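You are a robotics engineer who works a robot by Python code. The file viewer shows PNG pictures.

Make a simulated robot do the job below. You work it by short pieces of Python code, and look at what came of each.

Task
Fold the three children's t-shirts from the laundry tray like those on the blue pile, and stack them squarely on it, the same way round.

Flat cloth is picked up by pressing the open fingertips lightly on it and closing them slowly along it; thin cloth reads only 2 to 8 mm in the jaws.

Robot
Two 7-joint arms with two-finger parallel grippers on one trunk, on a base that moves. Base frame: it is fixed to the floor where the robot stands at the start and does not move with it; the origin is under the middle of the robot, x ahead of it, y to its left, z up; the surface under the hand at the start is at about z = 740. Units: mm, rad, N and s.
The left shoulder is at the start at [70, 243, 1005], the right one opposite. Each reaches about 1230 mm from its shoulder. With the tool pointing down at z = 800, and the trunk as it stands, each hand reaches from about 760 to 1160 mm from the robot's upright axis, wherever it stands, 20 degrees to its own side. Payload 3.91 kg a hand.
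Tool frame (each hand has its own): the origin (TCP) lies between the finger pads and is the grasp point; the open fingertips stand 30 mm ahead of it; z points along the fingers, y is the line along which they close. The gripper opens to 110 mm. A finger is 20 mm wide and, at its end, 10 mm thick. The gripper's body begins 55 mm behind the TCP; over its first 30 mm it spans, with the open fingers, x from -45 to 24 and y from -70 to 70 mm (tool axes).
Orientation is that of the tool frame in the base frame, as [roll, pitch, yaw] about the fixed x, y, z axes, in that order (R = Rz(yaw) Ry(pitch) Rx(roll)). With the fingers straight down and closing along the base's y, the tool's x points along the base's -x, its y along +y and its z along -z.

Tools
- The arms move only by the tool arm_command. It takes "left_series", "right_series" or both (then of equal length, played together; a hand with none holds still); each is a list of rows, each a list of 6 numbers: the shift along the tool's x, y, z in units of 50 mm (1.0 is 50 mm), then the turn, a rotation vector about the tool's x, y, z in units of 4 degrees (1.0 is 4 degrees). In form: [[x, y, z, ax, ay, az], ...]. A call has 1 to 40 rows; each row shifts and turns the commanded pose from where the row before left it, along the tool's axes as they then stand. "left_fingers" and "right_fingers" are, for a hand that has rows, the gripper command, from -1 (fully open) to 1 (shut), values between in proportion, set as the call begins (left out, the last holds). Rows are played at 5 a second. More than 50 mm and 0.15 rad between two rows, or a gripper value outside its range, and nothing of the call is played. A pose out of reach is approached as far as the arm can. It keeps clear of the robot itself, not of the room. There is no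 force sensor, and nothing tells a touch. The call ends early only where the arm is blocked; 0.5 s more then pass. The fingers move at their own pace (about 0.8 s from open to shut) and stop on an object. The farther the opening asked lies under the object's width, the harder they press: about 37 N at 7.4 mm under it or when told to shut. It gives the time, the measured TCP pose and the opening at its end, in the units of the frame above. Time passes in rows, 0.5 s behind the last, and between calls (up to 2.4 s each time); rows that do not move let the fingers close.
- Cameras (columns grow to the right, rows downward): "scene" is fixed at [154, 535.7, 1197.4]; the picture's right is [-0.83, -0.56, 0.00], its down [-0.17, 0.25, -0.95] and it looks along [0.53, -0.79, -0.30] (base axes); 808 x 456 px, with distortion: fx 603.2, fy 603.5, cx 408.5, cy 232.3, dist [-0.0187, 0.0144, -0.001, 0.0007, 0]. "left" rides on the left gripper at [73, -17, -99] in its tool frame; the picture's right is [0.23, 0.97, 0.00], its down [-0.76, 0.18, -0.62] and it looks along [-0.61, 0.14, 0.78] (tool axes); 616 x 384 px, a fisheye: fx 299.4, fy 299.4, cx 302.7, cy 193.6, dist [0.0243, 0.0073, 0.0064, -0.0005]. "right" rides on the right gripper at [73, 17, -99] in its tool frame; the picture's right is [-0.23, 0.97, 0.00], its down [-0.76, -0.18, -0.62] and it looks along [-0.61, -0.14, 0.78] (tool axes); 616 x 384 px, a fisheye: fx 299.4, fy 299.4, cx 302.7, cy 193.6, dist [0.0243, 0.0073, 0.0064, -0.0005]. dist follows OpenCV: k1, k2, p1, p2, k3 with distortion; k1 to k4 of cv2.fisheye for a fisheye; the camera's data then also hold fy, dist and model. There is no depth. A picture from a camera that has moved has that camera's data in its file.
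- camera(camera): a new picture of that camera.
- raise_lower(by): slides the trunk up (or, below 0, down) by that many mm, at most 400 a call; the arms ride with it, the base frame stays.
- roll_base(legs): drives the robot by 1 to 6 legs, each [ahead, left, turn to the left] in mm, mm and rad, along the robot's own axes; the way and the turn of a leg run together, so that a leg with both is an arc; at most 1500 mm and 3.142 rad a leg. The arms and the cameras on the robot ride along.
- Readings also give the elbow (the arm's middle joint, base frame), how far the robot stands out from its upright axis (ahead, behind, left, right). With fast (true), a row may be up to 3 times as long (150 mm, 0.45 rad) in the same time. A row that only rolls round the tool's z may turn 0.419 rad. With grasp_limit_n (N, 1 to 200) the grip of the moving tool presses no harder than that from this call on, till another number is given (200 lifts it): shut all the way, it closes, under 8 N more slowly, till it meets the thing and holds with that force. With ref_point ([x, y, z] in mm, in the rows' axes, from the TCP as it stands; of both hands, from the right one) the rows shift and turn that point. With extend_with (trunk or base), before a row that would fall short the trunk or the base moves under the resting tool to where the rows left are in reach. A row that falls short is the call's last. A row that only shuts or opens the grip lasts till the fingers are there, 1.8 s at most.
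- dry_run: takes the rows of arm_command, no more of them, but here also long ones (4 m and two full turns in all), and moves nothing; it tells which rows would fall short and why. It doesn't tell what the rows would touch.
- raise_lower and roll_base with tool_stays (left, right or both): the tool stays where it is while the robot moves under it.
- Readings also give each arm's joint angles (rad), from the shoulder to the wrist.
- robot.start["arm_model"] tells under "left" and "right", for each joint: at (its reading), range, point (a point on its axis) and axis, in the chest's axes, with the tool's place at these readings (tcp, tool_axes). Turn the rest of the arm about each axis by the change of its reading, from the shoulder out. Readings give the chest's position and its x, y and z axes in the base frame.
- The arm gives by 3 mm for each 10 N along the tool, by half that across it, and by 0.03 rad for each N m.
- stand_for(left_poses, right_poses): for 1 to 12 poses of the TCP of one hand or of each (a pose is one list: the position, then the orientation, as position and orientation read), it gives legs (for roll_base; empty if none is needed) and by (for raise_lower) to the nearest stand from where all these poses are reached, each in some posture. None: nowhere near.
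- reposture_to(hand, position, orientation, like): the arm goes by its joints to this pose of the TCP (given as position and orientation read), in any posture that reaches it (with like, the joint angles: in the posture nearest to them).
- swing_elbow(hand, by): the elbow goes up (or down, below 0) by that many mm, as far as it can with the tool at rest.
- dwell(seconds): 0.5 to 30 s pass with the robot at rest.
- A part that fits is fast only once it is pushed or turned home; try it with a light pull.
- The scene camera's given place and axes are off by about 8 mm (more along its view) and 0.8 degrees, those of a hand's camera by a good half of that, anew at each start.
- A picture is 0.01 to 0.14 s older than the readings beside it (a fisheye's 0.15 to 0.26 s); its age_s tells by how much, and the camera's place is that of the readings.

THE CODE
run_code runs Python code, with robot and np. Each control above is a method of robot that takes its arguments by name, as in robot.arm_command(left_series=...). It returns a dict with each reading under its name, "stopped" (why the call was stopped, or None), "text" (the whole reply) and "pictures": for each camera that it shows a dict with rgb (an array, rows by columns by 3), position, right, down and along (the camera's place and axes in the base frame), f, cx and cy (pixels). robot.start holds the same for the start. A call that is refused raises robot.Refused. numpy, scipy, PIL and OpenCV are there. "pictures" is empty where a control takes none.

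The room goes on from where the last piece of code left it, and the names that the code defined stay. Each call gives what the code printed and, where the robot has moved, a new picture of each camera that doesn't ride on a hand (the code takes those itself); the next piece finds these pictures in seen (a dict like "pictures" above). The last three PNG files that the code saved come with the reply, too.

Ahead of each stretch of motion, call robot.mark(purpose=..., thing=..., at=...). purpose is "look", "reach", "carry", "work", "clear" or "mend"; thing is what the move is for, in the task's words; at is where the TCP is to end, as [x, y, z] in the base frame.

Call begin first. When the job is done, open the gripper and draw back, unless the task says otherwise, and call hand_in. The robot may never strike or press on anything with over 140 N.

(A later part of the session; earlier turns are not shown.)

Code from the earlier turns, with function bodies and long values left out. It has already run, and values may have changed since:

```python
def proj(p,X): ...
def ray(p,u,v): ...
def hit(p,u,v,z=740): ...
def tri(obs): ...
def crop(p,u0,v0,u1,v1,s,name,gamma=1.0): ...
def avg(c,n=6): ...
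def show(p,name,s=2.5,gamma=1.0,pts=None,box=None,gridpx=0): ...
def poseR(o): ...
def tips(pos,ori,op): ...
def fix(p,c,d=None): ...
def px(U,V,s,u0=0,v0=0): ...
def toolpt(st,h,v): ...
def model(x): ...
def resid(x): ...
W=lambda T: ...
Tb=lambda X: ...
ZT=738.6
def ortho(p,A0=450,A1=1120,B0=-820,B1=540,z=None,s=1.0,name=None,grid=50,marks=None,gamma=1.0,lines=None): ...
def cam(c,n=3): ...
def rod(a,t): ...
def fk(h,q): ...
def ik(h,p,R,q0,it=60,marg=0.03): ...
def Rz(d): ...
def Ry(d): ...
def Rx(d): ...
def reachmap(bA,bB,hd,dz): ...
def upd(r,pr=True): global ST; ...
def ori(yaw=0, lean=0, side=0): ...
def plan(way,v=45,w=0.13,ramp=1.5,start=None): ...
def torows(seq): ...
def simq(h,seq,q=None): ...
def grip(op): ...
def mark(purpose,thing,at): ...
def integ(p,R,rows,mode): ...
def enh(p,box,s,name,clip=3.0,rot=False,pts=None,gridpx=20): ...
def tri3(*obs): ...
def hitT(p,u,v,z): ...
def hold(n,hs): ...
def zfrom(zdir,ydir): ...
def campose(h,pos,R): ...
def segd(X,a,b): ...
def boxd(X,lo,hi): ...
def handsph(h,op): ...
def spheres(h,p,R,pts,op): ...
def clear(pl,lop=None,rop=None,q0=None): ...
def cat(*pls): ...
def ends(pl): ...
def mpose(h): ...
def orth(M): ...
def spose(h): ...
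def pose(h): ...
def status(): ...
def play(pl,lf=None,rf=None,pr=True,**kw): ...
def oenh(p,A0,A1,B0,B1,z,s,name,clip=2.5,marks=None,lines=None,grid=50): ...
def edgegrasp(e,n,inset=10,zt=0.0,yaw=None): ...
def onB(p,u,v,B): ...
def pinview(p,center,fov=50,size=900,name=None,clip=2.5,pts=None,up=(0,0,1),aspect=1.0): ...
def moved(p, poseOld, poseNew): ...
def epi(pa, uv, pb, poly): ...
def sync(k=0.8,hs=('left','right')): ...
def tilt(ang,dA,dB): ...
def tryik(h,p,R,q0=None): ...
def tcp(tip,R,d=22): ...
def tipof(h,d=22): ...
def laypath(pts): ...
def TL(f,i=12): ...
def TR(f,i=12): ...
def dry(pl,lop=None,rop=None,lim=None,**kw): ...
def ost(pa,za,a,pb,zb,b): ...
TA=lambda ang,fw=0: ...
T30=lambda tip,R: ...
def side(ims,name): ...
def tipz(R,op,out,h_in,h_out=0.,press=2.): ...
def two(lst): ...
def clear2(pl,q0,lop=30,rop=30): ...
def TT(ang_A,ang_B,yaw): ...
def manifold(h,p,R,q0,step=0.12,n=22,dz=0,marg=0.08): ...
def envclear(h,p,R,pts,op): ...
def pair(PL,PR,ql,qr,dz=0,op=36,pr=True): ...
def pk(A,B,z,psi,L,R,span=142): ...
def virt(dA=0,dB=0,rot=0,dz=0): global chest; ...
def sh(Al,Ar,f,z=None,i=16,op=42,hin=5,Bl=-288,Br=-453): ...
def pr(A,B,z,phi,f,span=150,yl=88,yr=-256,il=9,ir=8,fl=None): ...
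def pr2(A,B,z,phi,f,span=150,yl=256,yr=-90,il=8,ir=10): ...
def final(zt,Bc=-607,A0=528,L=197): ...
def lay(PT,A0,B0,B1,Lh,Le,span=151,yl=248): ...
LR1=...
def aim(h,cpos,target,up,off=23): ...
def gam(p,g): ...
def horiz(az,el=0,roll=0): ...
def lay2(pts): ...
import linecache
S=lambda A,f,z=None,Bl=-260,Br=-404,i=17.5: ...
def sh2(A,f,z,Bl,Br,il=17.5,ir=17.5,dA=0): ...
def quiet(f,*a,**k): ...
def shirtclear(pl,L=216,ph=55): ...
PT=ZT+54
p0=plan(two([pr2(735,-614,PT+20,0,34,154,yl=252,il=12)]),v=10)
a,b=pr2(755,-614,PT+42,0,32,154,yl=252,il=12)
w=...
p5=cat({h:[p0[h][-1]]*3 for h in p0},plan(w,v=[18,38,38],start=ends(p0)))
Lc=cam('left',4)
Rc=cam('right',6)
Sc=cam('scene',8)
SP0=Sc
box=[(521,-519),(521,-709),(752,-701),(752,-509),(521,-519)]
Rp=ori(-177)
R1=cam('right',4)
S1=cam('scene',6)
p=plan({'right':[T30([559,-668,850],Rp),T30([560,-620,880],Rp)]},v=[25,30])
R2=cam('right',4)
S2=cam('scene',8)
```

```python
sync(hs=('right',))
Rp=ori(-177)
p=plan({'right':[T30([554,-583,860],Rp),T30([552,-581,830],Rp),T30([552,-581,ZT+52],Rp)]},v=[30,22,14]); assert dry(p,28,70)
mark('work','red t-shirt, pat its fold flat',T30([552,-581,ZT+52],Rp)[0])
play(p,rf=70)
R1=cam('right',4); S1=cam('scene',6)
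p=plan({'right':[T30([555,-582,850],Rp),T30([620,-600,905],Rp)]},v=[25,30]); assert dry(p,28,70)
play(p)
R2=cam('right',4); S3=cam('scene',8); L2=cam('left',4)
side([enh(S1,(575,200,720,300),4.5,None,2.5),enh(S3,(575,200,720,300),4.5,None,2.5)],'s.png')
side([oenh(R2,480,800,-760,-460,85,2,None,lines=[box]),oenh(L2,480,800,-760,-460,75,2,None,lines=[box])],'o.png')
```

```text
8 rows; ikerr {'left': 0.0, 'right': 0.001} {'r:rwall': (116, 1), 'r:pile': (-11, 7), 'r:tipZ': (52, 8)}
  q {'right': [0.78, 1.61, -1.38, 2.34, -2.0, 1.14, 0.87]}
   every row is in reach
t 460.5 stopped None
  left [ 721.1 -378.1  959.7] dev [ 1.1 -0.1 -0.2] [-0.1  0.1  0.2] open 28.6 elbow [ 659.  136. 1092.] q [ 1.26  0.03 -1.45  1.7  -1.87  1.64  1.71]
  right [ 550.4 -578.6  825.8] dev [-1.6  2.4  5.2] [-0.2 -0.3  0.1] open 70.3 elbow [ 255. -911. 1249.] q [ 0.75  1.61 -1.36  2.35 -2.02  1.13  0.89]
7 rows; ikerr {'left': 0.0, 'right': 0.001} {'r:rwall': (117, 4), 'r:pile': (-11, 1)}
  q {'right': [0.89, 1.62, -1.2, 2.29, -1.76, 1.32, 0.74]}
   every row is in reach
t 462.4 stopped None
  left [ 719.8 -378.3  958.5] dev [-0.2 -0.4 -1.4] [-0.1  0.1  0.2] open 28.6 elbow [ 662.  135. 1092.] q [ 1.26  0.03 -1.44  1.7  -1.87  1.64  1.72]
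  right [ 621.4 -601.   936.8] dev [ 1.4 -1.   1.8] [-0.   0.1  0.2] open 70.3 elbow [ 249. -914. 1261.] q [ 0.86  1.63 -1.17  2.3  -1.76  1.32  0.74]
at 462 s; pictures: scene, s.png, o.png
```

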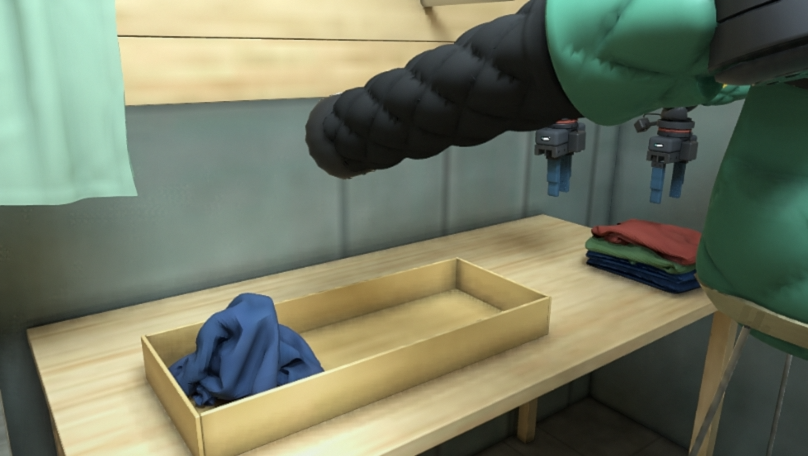

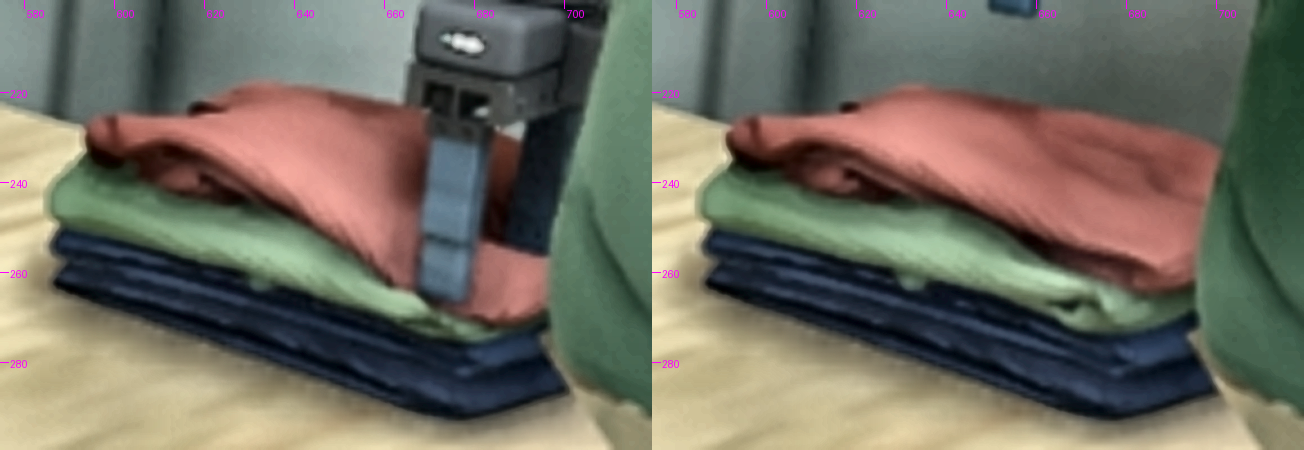

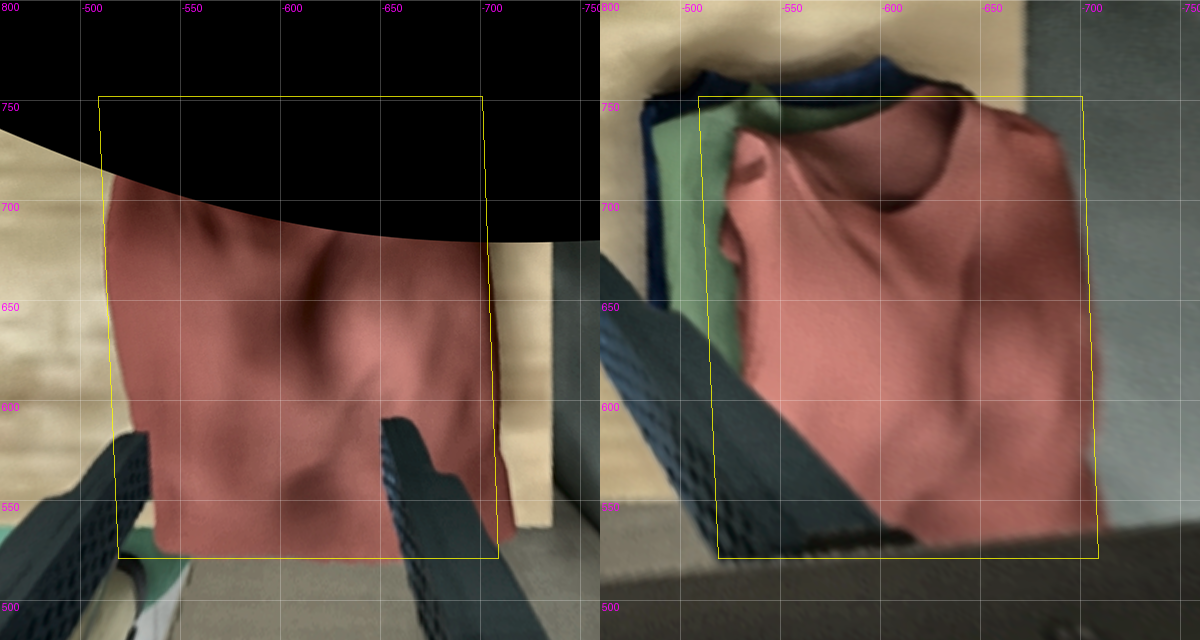

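```python
Sc=cam('scene',12); SB0=Sc
enh(gam(Sc,.7),(155,280,335,415),6.5,'s.png',3.5,gridpx=10)
enh(gam(LR1,.7),(0,0,260,260),4,'l.png',3,gridpx=20); print(Tb(LR1['position']))
oenh(gam(LR1,.7),540,840,120,420,70,3,'o.png',grid=20)
```

```text
[ 771.421   85.3   1142.618]
at 462 s; pictures: s.png, l.png, o.png
```

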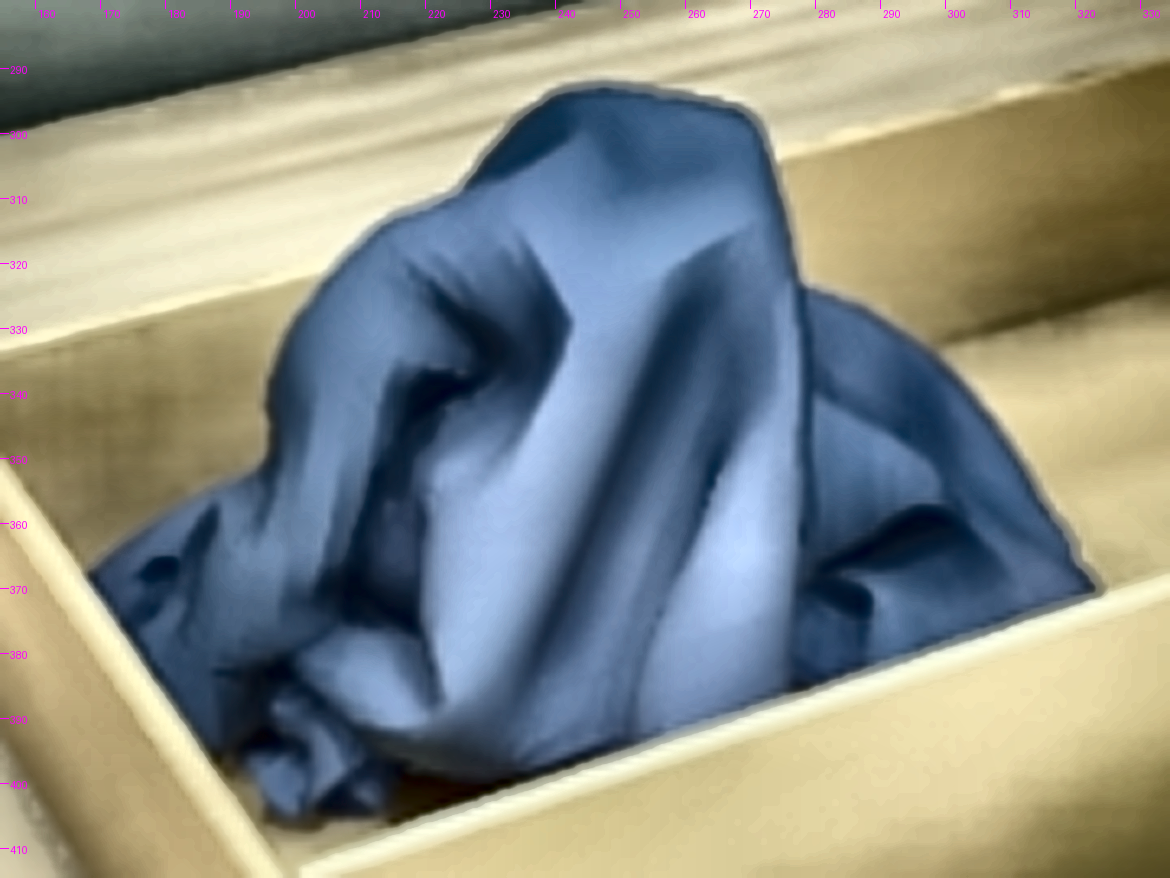

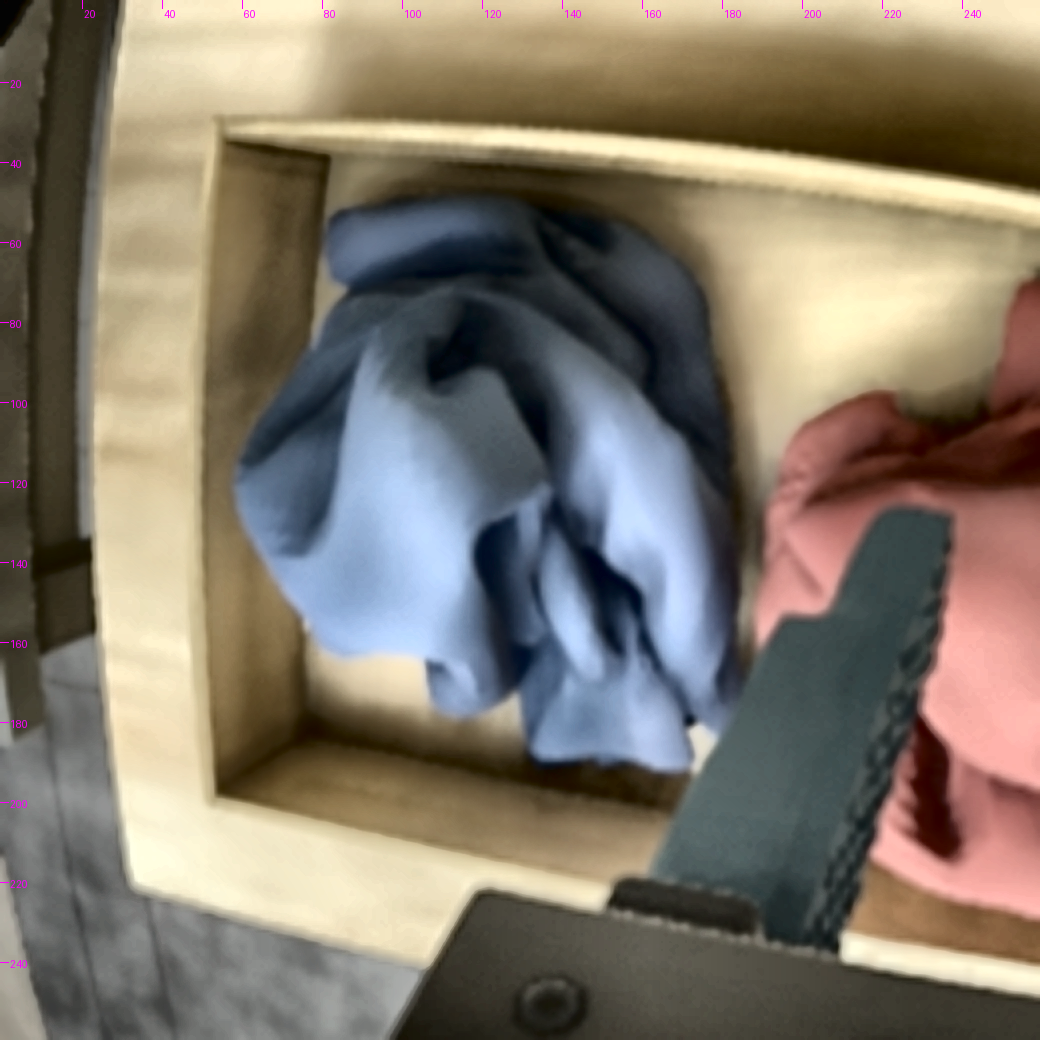

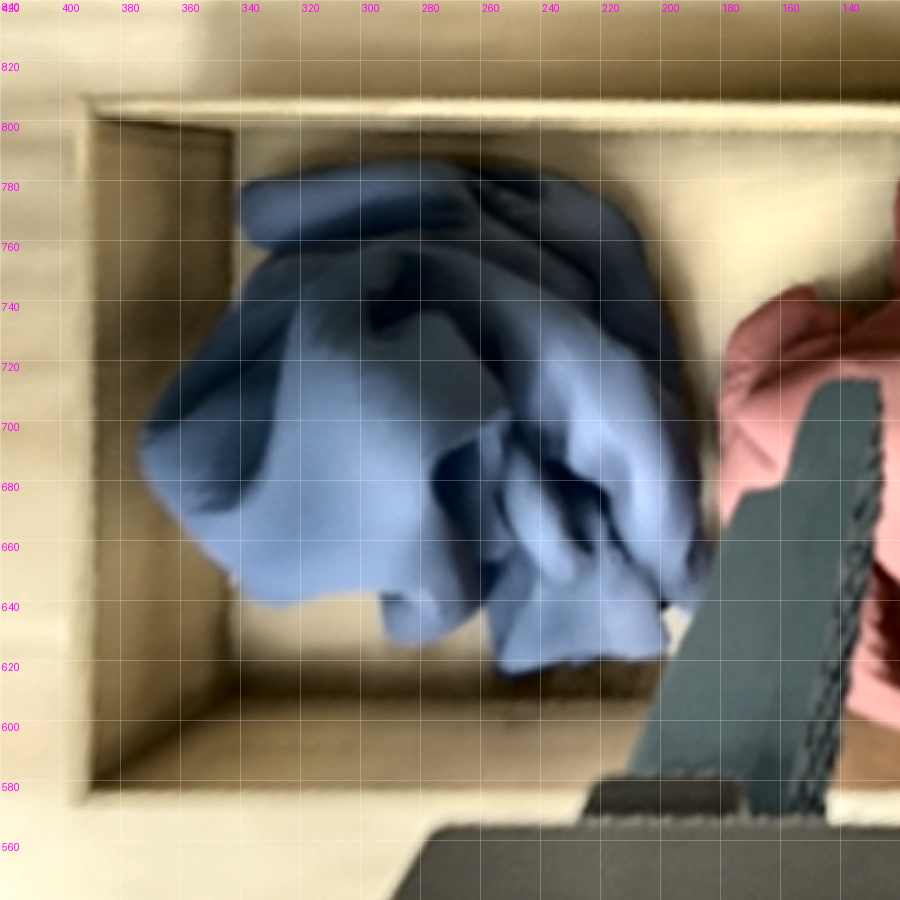

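```python
sync()
Rh=ori(180,-16)
w={'left':[T30([700,-120,975],ori(186,-8)),T30([680,235,935],Rh)]}
p=plan(w,v=46); ok=dry(p,100,70)
if ok:
    mark('reach','blue t-shirt in the tray',T30([620,240,752],ori(180))[0])
    play(p,lf=100)
    Lc=cam('left',12); LB1=Lc; print(Tb(Lc['position']))
    enh(gam(Lc,.7),(130,0,450,250),4,'l.png',3.0,gridpx=20)
    oenh(gam(Lc,.7),560,820,140,400,25,4,'o.png',clip=3.5,grid=20)
```

```text
16 rows; ikerr {'left': 0.0, 'right': 0.0} {'l:rail': (83, 4), 'l:towel': (67, 6)}
  q {'left': [1.22, 1.24, -1.43, 2.28, -2.01, 1.34, 0.98]}
   every row is in reach
t 466.0 stopped None
  left [675.2 236.3 962. ] dev [ 3.5  1.3 -1.8] [-0.1  0.2  0. ] open 99.7 elbow [ 300.  622. 1185.] q [ 1.22  1.23 -1.41  2.29 -2.01  1.35  0.99]
  right [ 621.  -599.2  935.9] dev [-0.3  1.7 -0.2] [-0.1  0.1  0.1] open 70.3 elbow [ 251. -912. 1261.] q [ 0.86  1.63 -1.17  2.29 -1.76  1.31  0.73]
[ 720.946  253.109 1079.737]
at 466 s; pictures: scene, l.png, o.png
```

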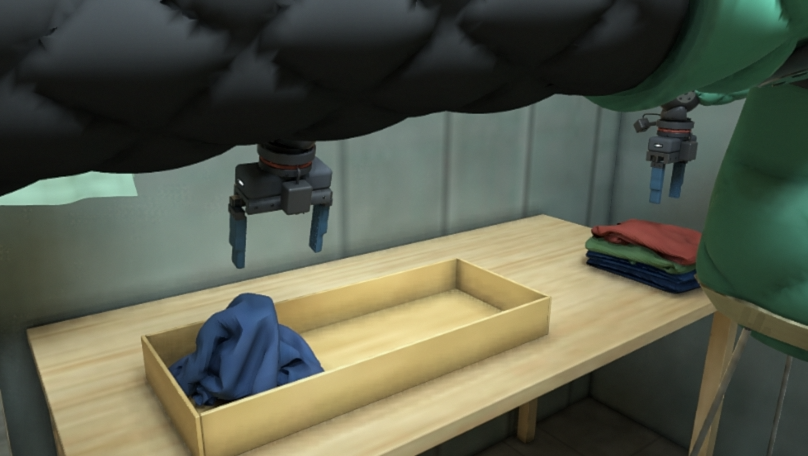

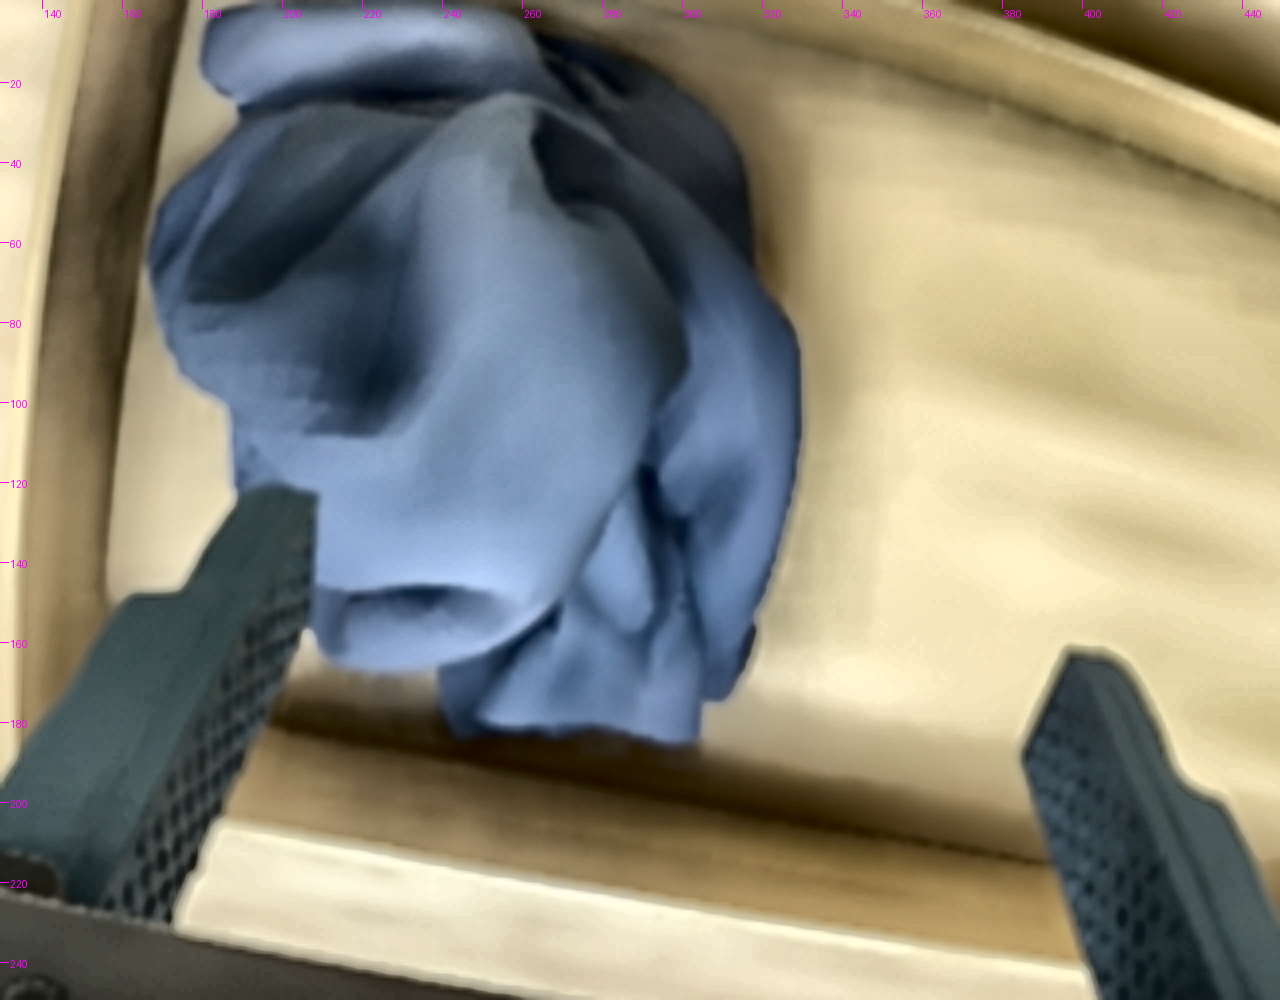

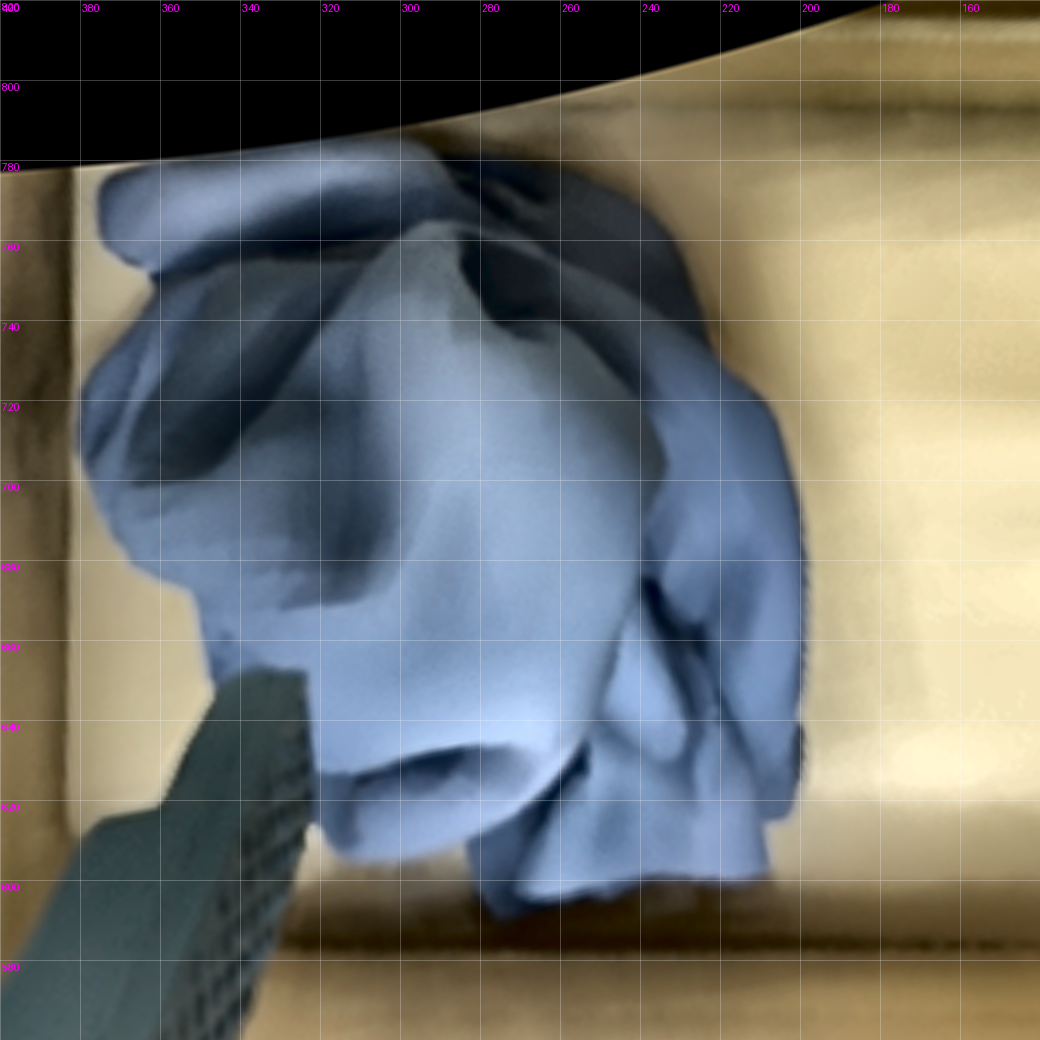

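```python
sync(hs=('left',))
Rh=ori(180,-6)
p=plan({'left':[T30([618,222,835],Rh)]},v=36); assert dry(p,64,70)
play(p,lf=64)
Lc=cam('left',14); LB2=Lc; print(Tb(Lc['position']))
enh(gam(Lc,.65),(170,0,420,200),5,'l.png',3.5,gridpx=10)
oenh(gam(Lc,.65),570,720,160,340,20,5,'o.png',clip=3.5,grid=20)
```

```text
5 rows; ikerr {'left': 0.001, 'right': 0.0} {'l:towel': (105, 1), 'l:tray': (41, 5)}
  q {'left': [1.1, 1.2, -1.51, 2.27, -2.03, 1.34, 1.02]}
   every row is in reach
t 467.3 stopped None
  left [615.4 220.3 865.3] dev [ 0.6 -1.7  0.5] [0.1 0.2 0.2] open 64.0 elbow [ 303.  619. 1154.] q [ 1.1   1.21 -1.5   2.28 -2.04  1.35  1.03]
  right [ 621.  -599.4  935.5] dev [-0.2  1.6 -0.6] [-0.1  0.1  0.1] open 70.3 elbow [ 253. -913. 1267.] q [ 0.86  1.63 -1.18  2.29 -1.76  1.3   0.73]
[681.659 238.894 972.846]
at 467 s; pictures: scene, l.png, o.png
```

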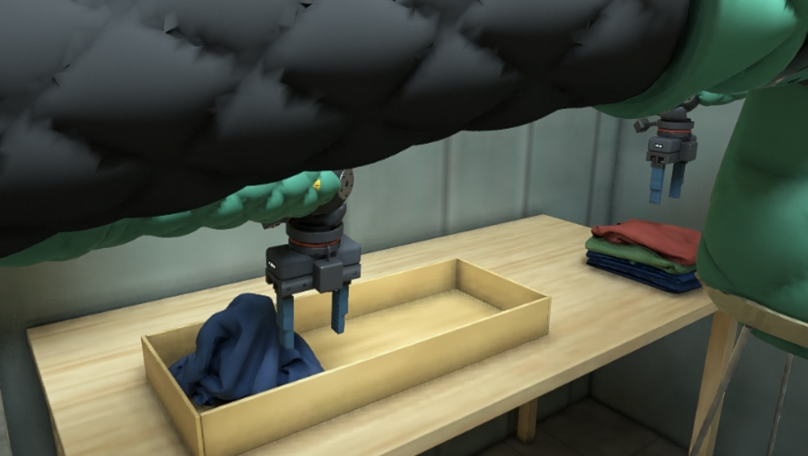

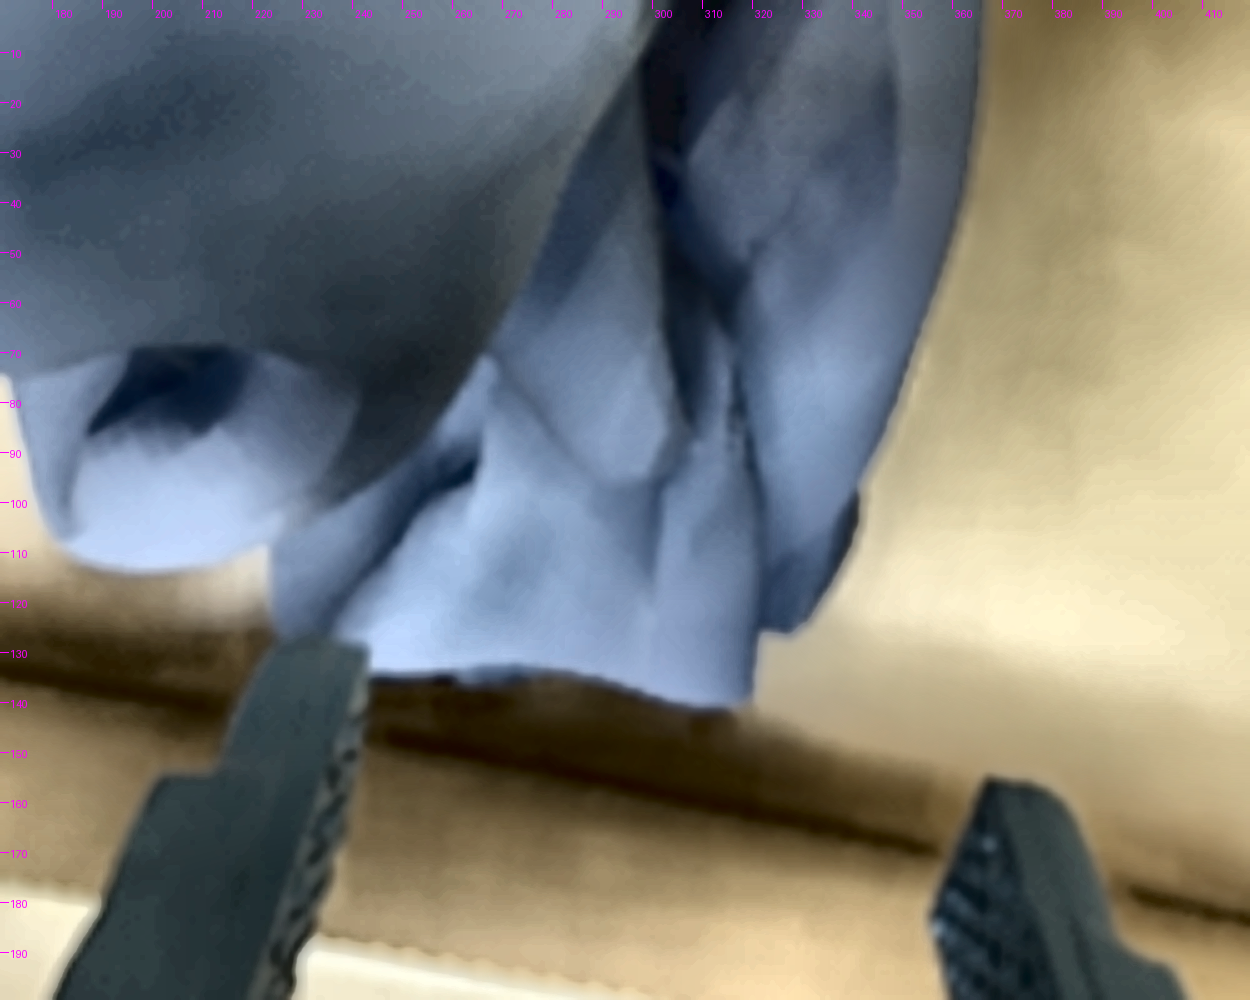

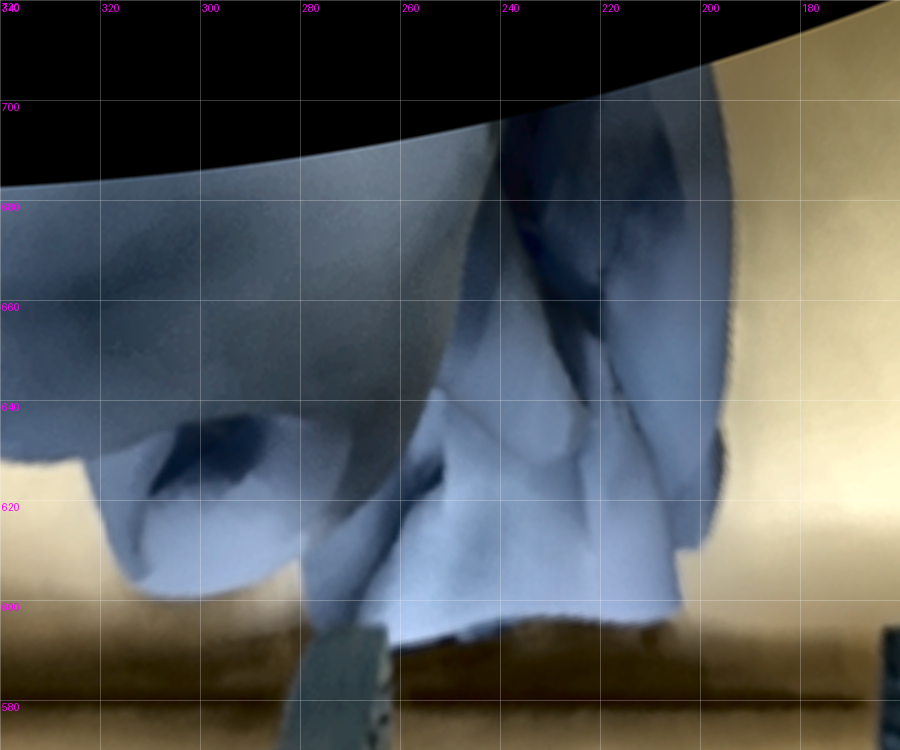

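```python
print(tri3((LB1,304,185),(LB2,320,140)),tri3((LB1,310,174),(LB2,328,126)),tri3((LB1,290,157),(LB2,296,95)))
sync(hs=('left',))
Rh=ori(180,0); g=np.array([601,219,749.])
p=plan({'left':[T30([603,219,790],Rh),T30(g,Rh)]},v=[28,18]); assert dry(p,42,70)
mark('reach','blue t-shirt in the tray',T30(g,Rh)[0])
play(p,lf=42)
L1=cam('left',6); enh(gam(L1,.65),(200,30,400,230),4,'l.png',3)
```

```text
(array([659.9, 229.7, 917.3]), array([0.1, 0.1])) (array([649.8, 220.6, 870.9]), array([1.8, 1.8])) (array([622.8, 227.8, 734.2]), array([0.1, 0.1]))
6 rows; ikerr {'left': 0.001, 'right': 0.0} {'l:tray': (13, 6), 'l:tipZ': (10, 6)}
  q {'left': [1.01, 1.14, -1.57, 2.17, -2.06, 1.3, 1.0]}
   every row is in reach
t 469.5 stopped None
  left [601.1 218.3 780.4] dev [ 0.1 -0.7  1.4] [-0.2 -0.2 -0.2] open 41.5 elbow [ 314.  608. 1125.] q [ 1.02  1.15 -1.57  2.19 -2.06  1.29  1.01]
  right [ 620.9 -599.6  935.5] dev [-0.4  1.4 -0.6] [-0.1  0.1  0.1] open 70.3 elbow [ 248. -912. 1264.] q [ 0.86  1.63 -1.18  2.29 -1.76  1.31  0.73]
at 470 s; pictures: scene, l.png
```

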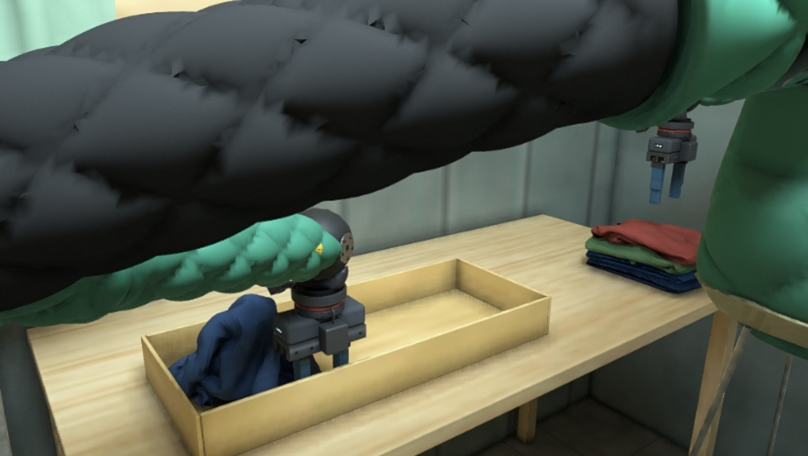

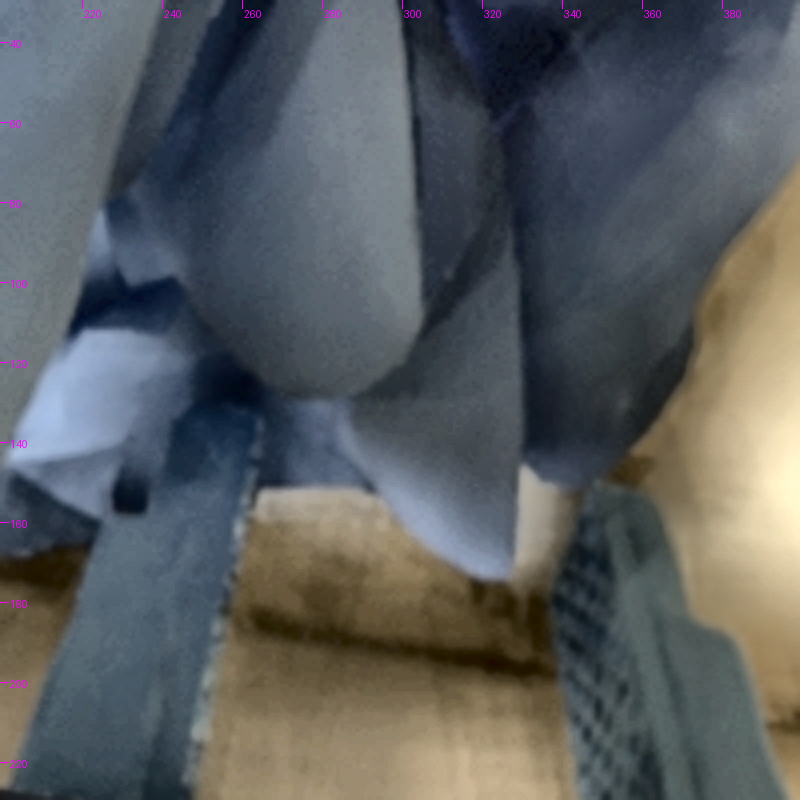

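```python
play(hold(2,['left']),lf=0)
L2=cam('left',4); enh(gam(L2,.65),(200,30,400,230),4,'l.png',3)
w={'left':[T30([612,222,860],ori(178)),T30([640,225,1050],TT(12,-6,162)),T30([630,110,1255],TT(24,-20,138)),T30([612,-120,1345],TT(28,-34,120)),T30([610,-335,1345],TT(28,-38,110))]}
pl_=plan(w,v=[30,42,45,44,38]); ok=dry(pl_,4,70,lim={'rail':40})
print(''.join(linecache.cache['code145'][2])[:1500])
```

```text
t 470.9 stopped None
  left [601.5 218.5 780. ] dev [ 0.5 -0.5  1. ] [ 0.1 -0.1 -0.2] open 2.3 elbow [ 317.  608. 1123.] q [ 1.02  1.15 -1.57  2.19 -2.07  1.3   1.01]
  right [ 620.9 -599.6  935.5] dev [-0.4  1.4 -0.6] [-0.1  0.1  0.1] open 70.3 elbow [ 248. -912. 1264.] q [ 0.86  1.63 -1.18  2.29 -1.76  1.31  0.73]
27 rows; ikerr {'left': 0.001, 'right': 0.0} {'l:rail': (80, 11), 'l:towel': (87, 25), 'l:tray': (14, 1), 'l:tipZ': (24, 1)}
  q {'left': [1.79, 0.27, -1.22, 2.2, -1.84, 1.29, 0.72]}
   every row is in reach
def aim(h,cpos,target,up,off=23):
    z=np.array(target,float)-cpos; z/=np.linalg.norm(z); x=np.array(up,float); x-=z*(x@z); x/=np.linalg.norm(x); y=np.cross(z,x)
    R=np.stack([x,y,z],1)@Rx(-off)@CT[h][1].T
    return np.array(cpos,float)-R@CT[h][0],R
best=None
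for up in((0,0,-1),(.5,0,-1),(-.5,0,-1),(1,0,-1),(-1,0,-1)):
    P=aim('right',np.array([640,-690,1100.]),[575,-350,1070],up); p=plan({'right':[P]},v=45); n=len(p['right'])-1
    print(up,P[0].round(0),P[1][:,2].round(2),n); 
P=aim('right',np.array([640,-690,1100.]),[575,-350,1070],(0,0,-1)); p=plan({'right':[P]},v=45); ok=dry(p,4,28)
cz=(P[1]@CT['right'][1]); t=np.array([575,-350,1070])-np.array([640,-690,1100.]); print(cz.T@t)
at 471 s; pictures: scene, l.png
```

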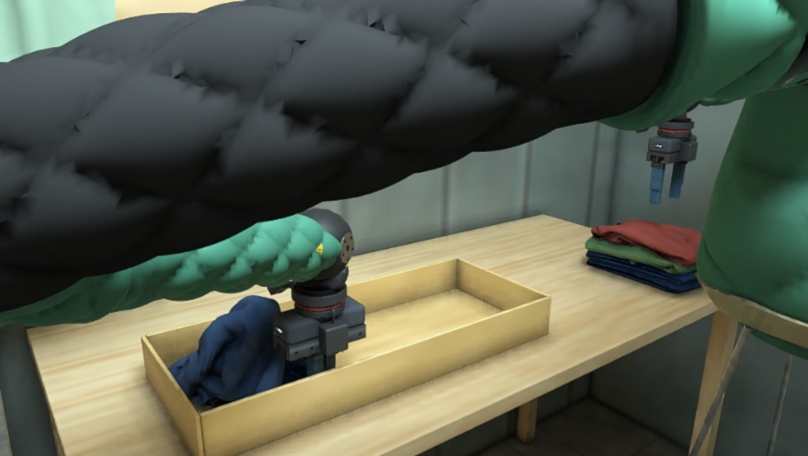

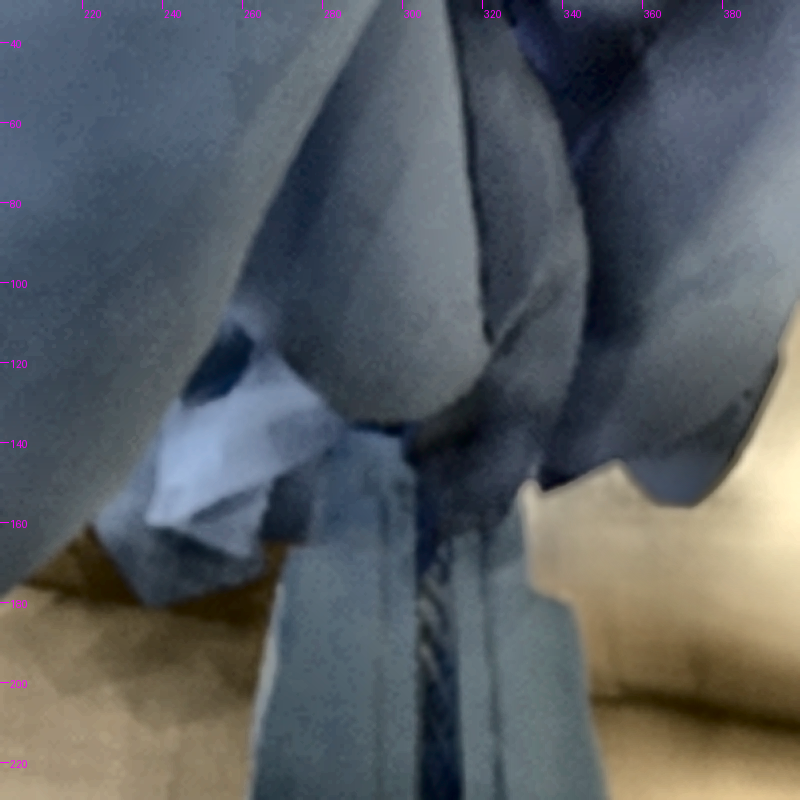

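```python
w={'left':[T30([612,222,860],ori(178)),T30([640,220,1050],TT(12,-6,162)),T30([630,120,1255],TT(24,-20,138)),T30([614,-30,1345],TT(28,-32,124))]}
pl_=plan(w,v=[30,42,45,40]); assert dry(pl_,4,70,lim={'rail':40})
mark('carry','blue t-shirt, out of the tray',T30([610,-335,1345],TT(28,-38,110))[0])
play(pl_)
Sc=cam('scene',12); SB1=Sc; Lc=cam('left',6); LB3=Lc
enh(gam(Sc,.7),(330,0,630,400),2.6,'s.png',3.5,gridpx=20)
enh(gam(Lc,.7),(100,0,516,260),3,'l.png',3,gridpx=20)
```

```text
20 rows; ikerr {'left': 0.001, 'right': 0.0} {'l:rail': (80, 11), 'l:tray': (14, 1), 'l:tipZ': (24, 1)}
  q {'left': [1.69, 0.9, -1.04, 2.39, -1.48, 1.32, 0.52]}
   every row is in reach
t 475.5 stopped None
  left [ 601.5  -14.1 1365.2] dev [ 0.9  0.6 -1.9] [-0.  -0.1 -0.3] open 2.3 elbow [ 456.  546. 1322.] q [ 1.71  0.91 -1.03  2.4  -1.47  1.32  0.52]
  right [ 620.7 -599.1  935.9] dev [-0.5  1.9 -0.2] [-0.1 -0.   0.1] open 70.3 elbow [ 247. -913. 1263.] q [ 0.85  1.63 -1.16  2.3  -1.75  1.31  0.73]
at 479 s; pictures: scene, s.png, l.png
```

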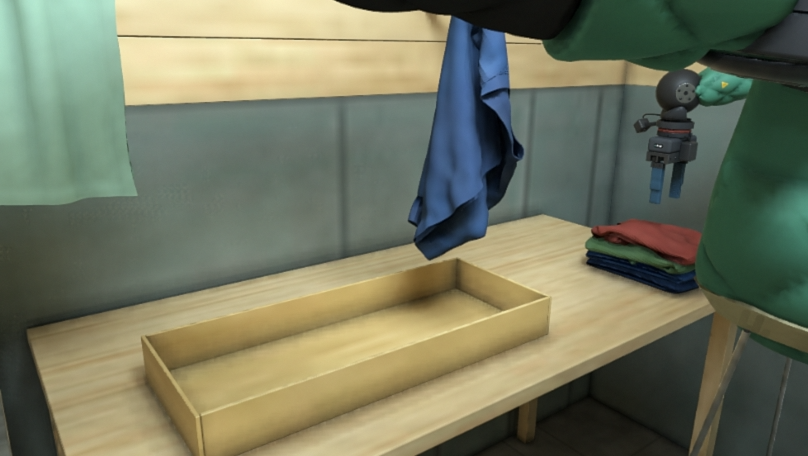

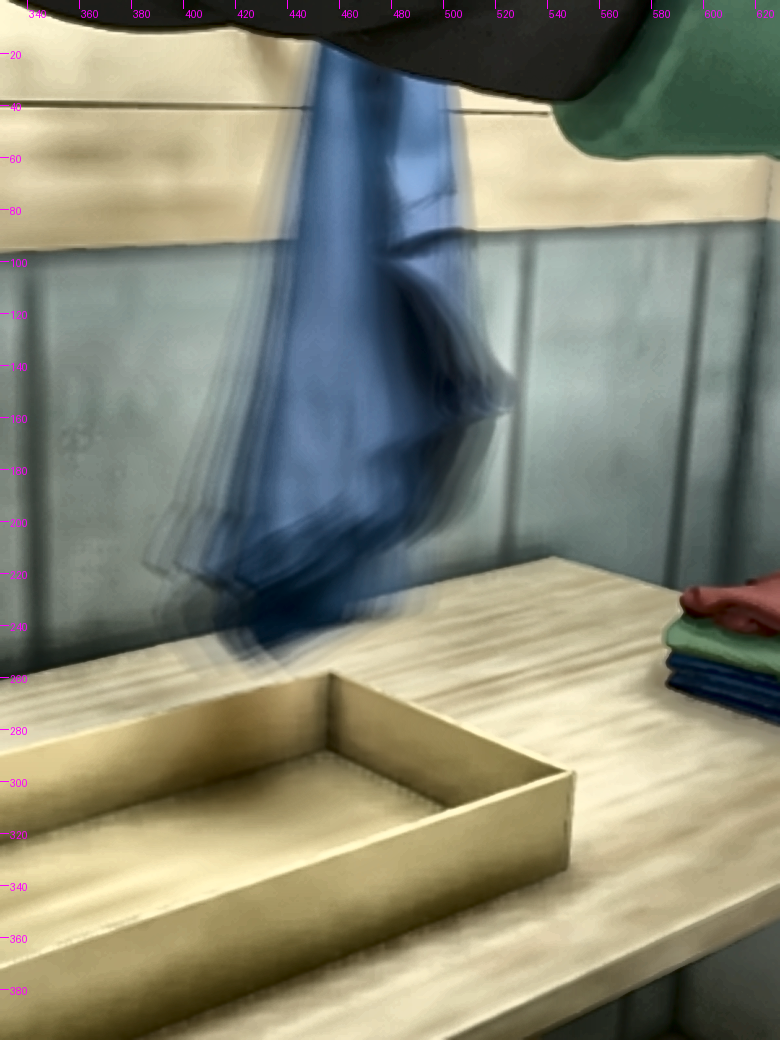

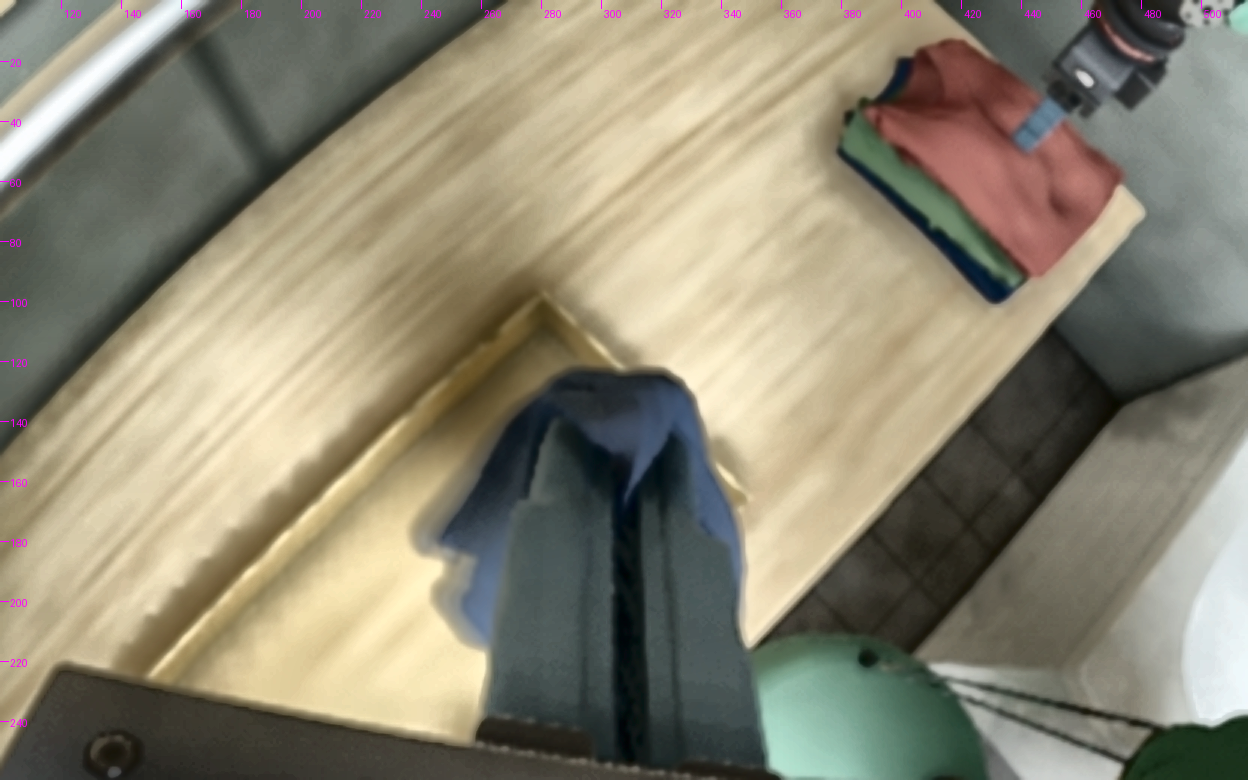

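```python
Sc=cam('scene',10); SB1=Sc
enh(gam(Sc,.6),(380,0,560,280),4.2,'s.png',3.0,gridpx=20)
print([onB(Sc,u,v,-30).round(0).tolist() for u,v in((430,260),(408,220),(522,155),(483,97),(486,235))])
Rc=cam('right',3); enh(Rc,(0,0,616,384),1.5,'r.png',2,gridpx=40)
```

```text
[[687.0, -30.0, 871.0], [747.0, -30.0, 924.0], [506.0, -30.0, 1068.0], [584.0, -30.0, 1136.0], [563.0, -30.0, 945.0]]
at 481 s; pictures: s.png, r.png
```

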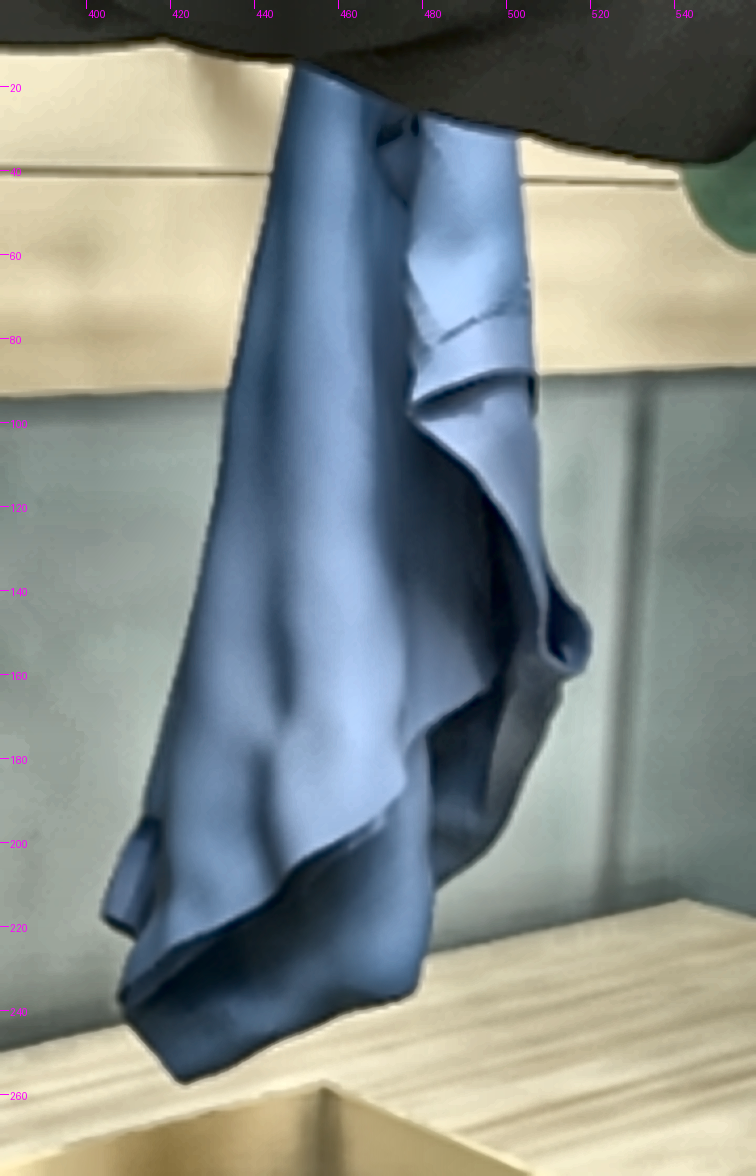

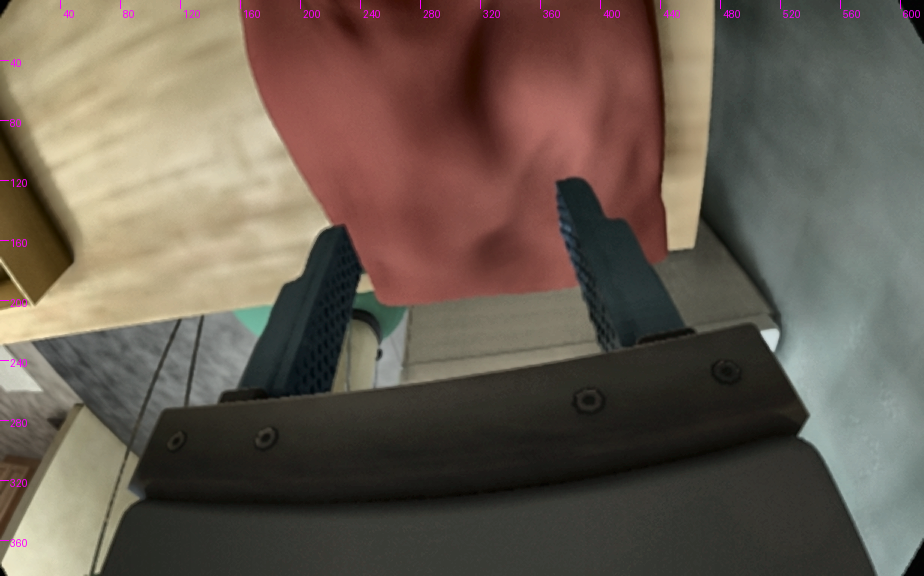

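```python
sync()
P=aim('right',np.array([600,-690,1100.]),[570,-350,1050],(0,0,-1))
w={'left':[T30([612,-335,1345],TT(28,-36,130))],'right':[P]}
p=plan(w,v=30,w=.12); ok=dry(p,4,36)
if ok:
    mark('reach','blue t-shirt, its second shoulder',P[0])
    play(p,rf=36)
    Rc=cam('right',1); enh(Rc,(0,0,616,384),1.5,'r.png',2,gridpx=40)
```

```text
14 rows; ikerr {'left': 0.001, 'right': 0.0} {'l:rail': (88, 14), 'l:towel': (93, 11)}
  q {'left': [1.81, 0.26, -1.23, 2.18, -1.81, 1.31, 1.06], 'right': [1.28, 1.97, -1.69, 2.23, -0.08, 0.99, -0.63]}
   every row is in reach
t 485.6 stopped None
  left [ 595.9 -319.6 1366.6] dev [-3.  -1.5  0.6] [-0.1  0.1 -0.1] open 2.3 elbow [ 643.  263. 1397.] q [ 1.81  0.26 -1.22  2.2  -1.81  1.32  1.08]
  right [ 543.1 -582.2 1082.3] dev [-1.3 -2.2 -0.9] [ 0.1 -0.2 -0.2] open 36.2 elbow [  54. -898. 1293.] q [ 1.35  1.99 -1.75  2.25 -0.11  0.99 -0.61]
at 486 s; pictures: scene, r.png
```

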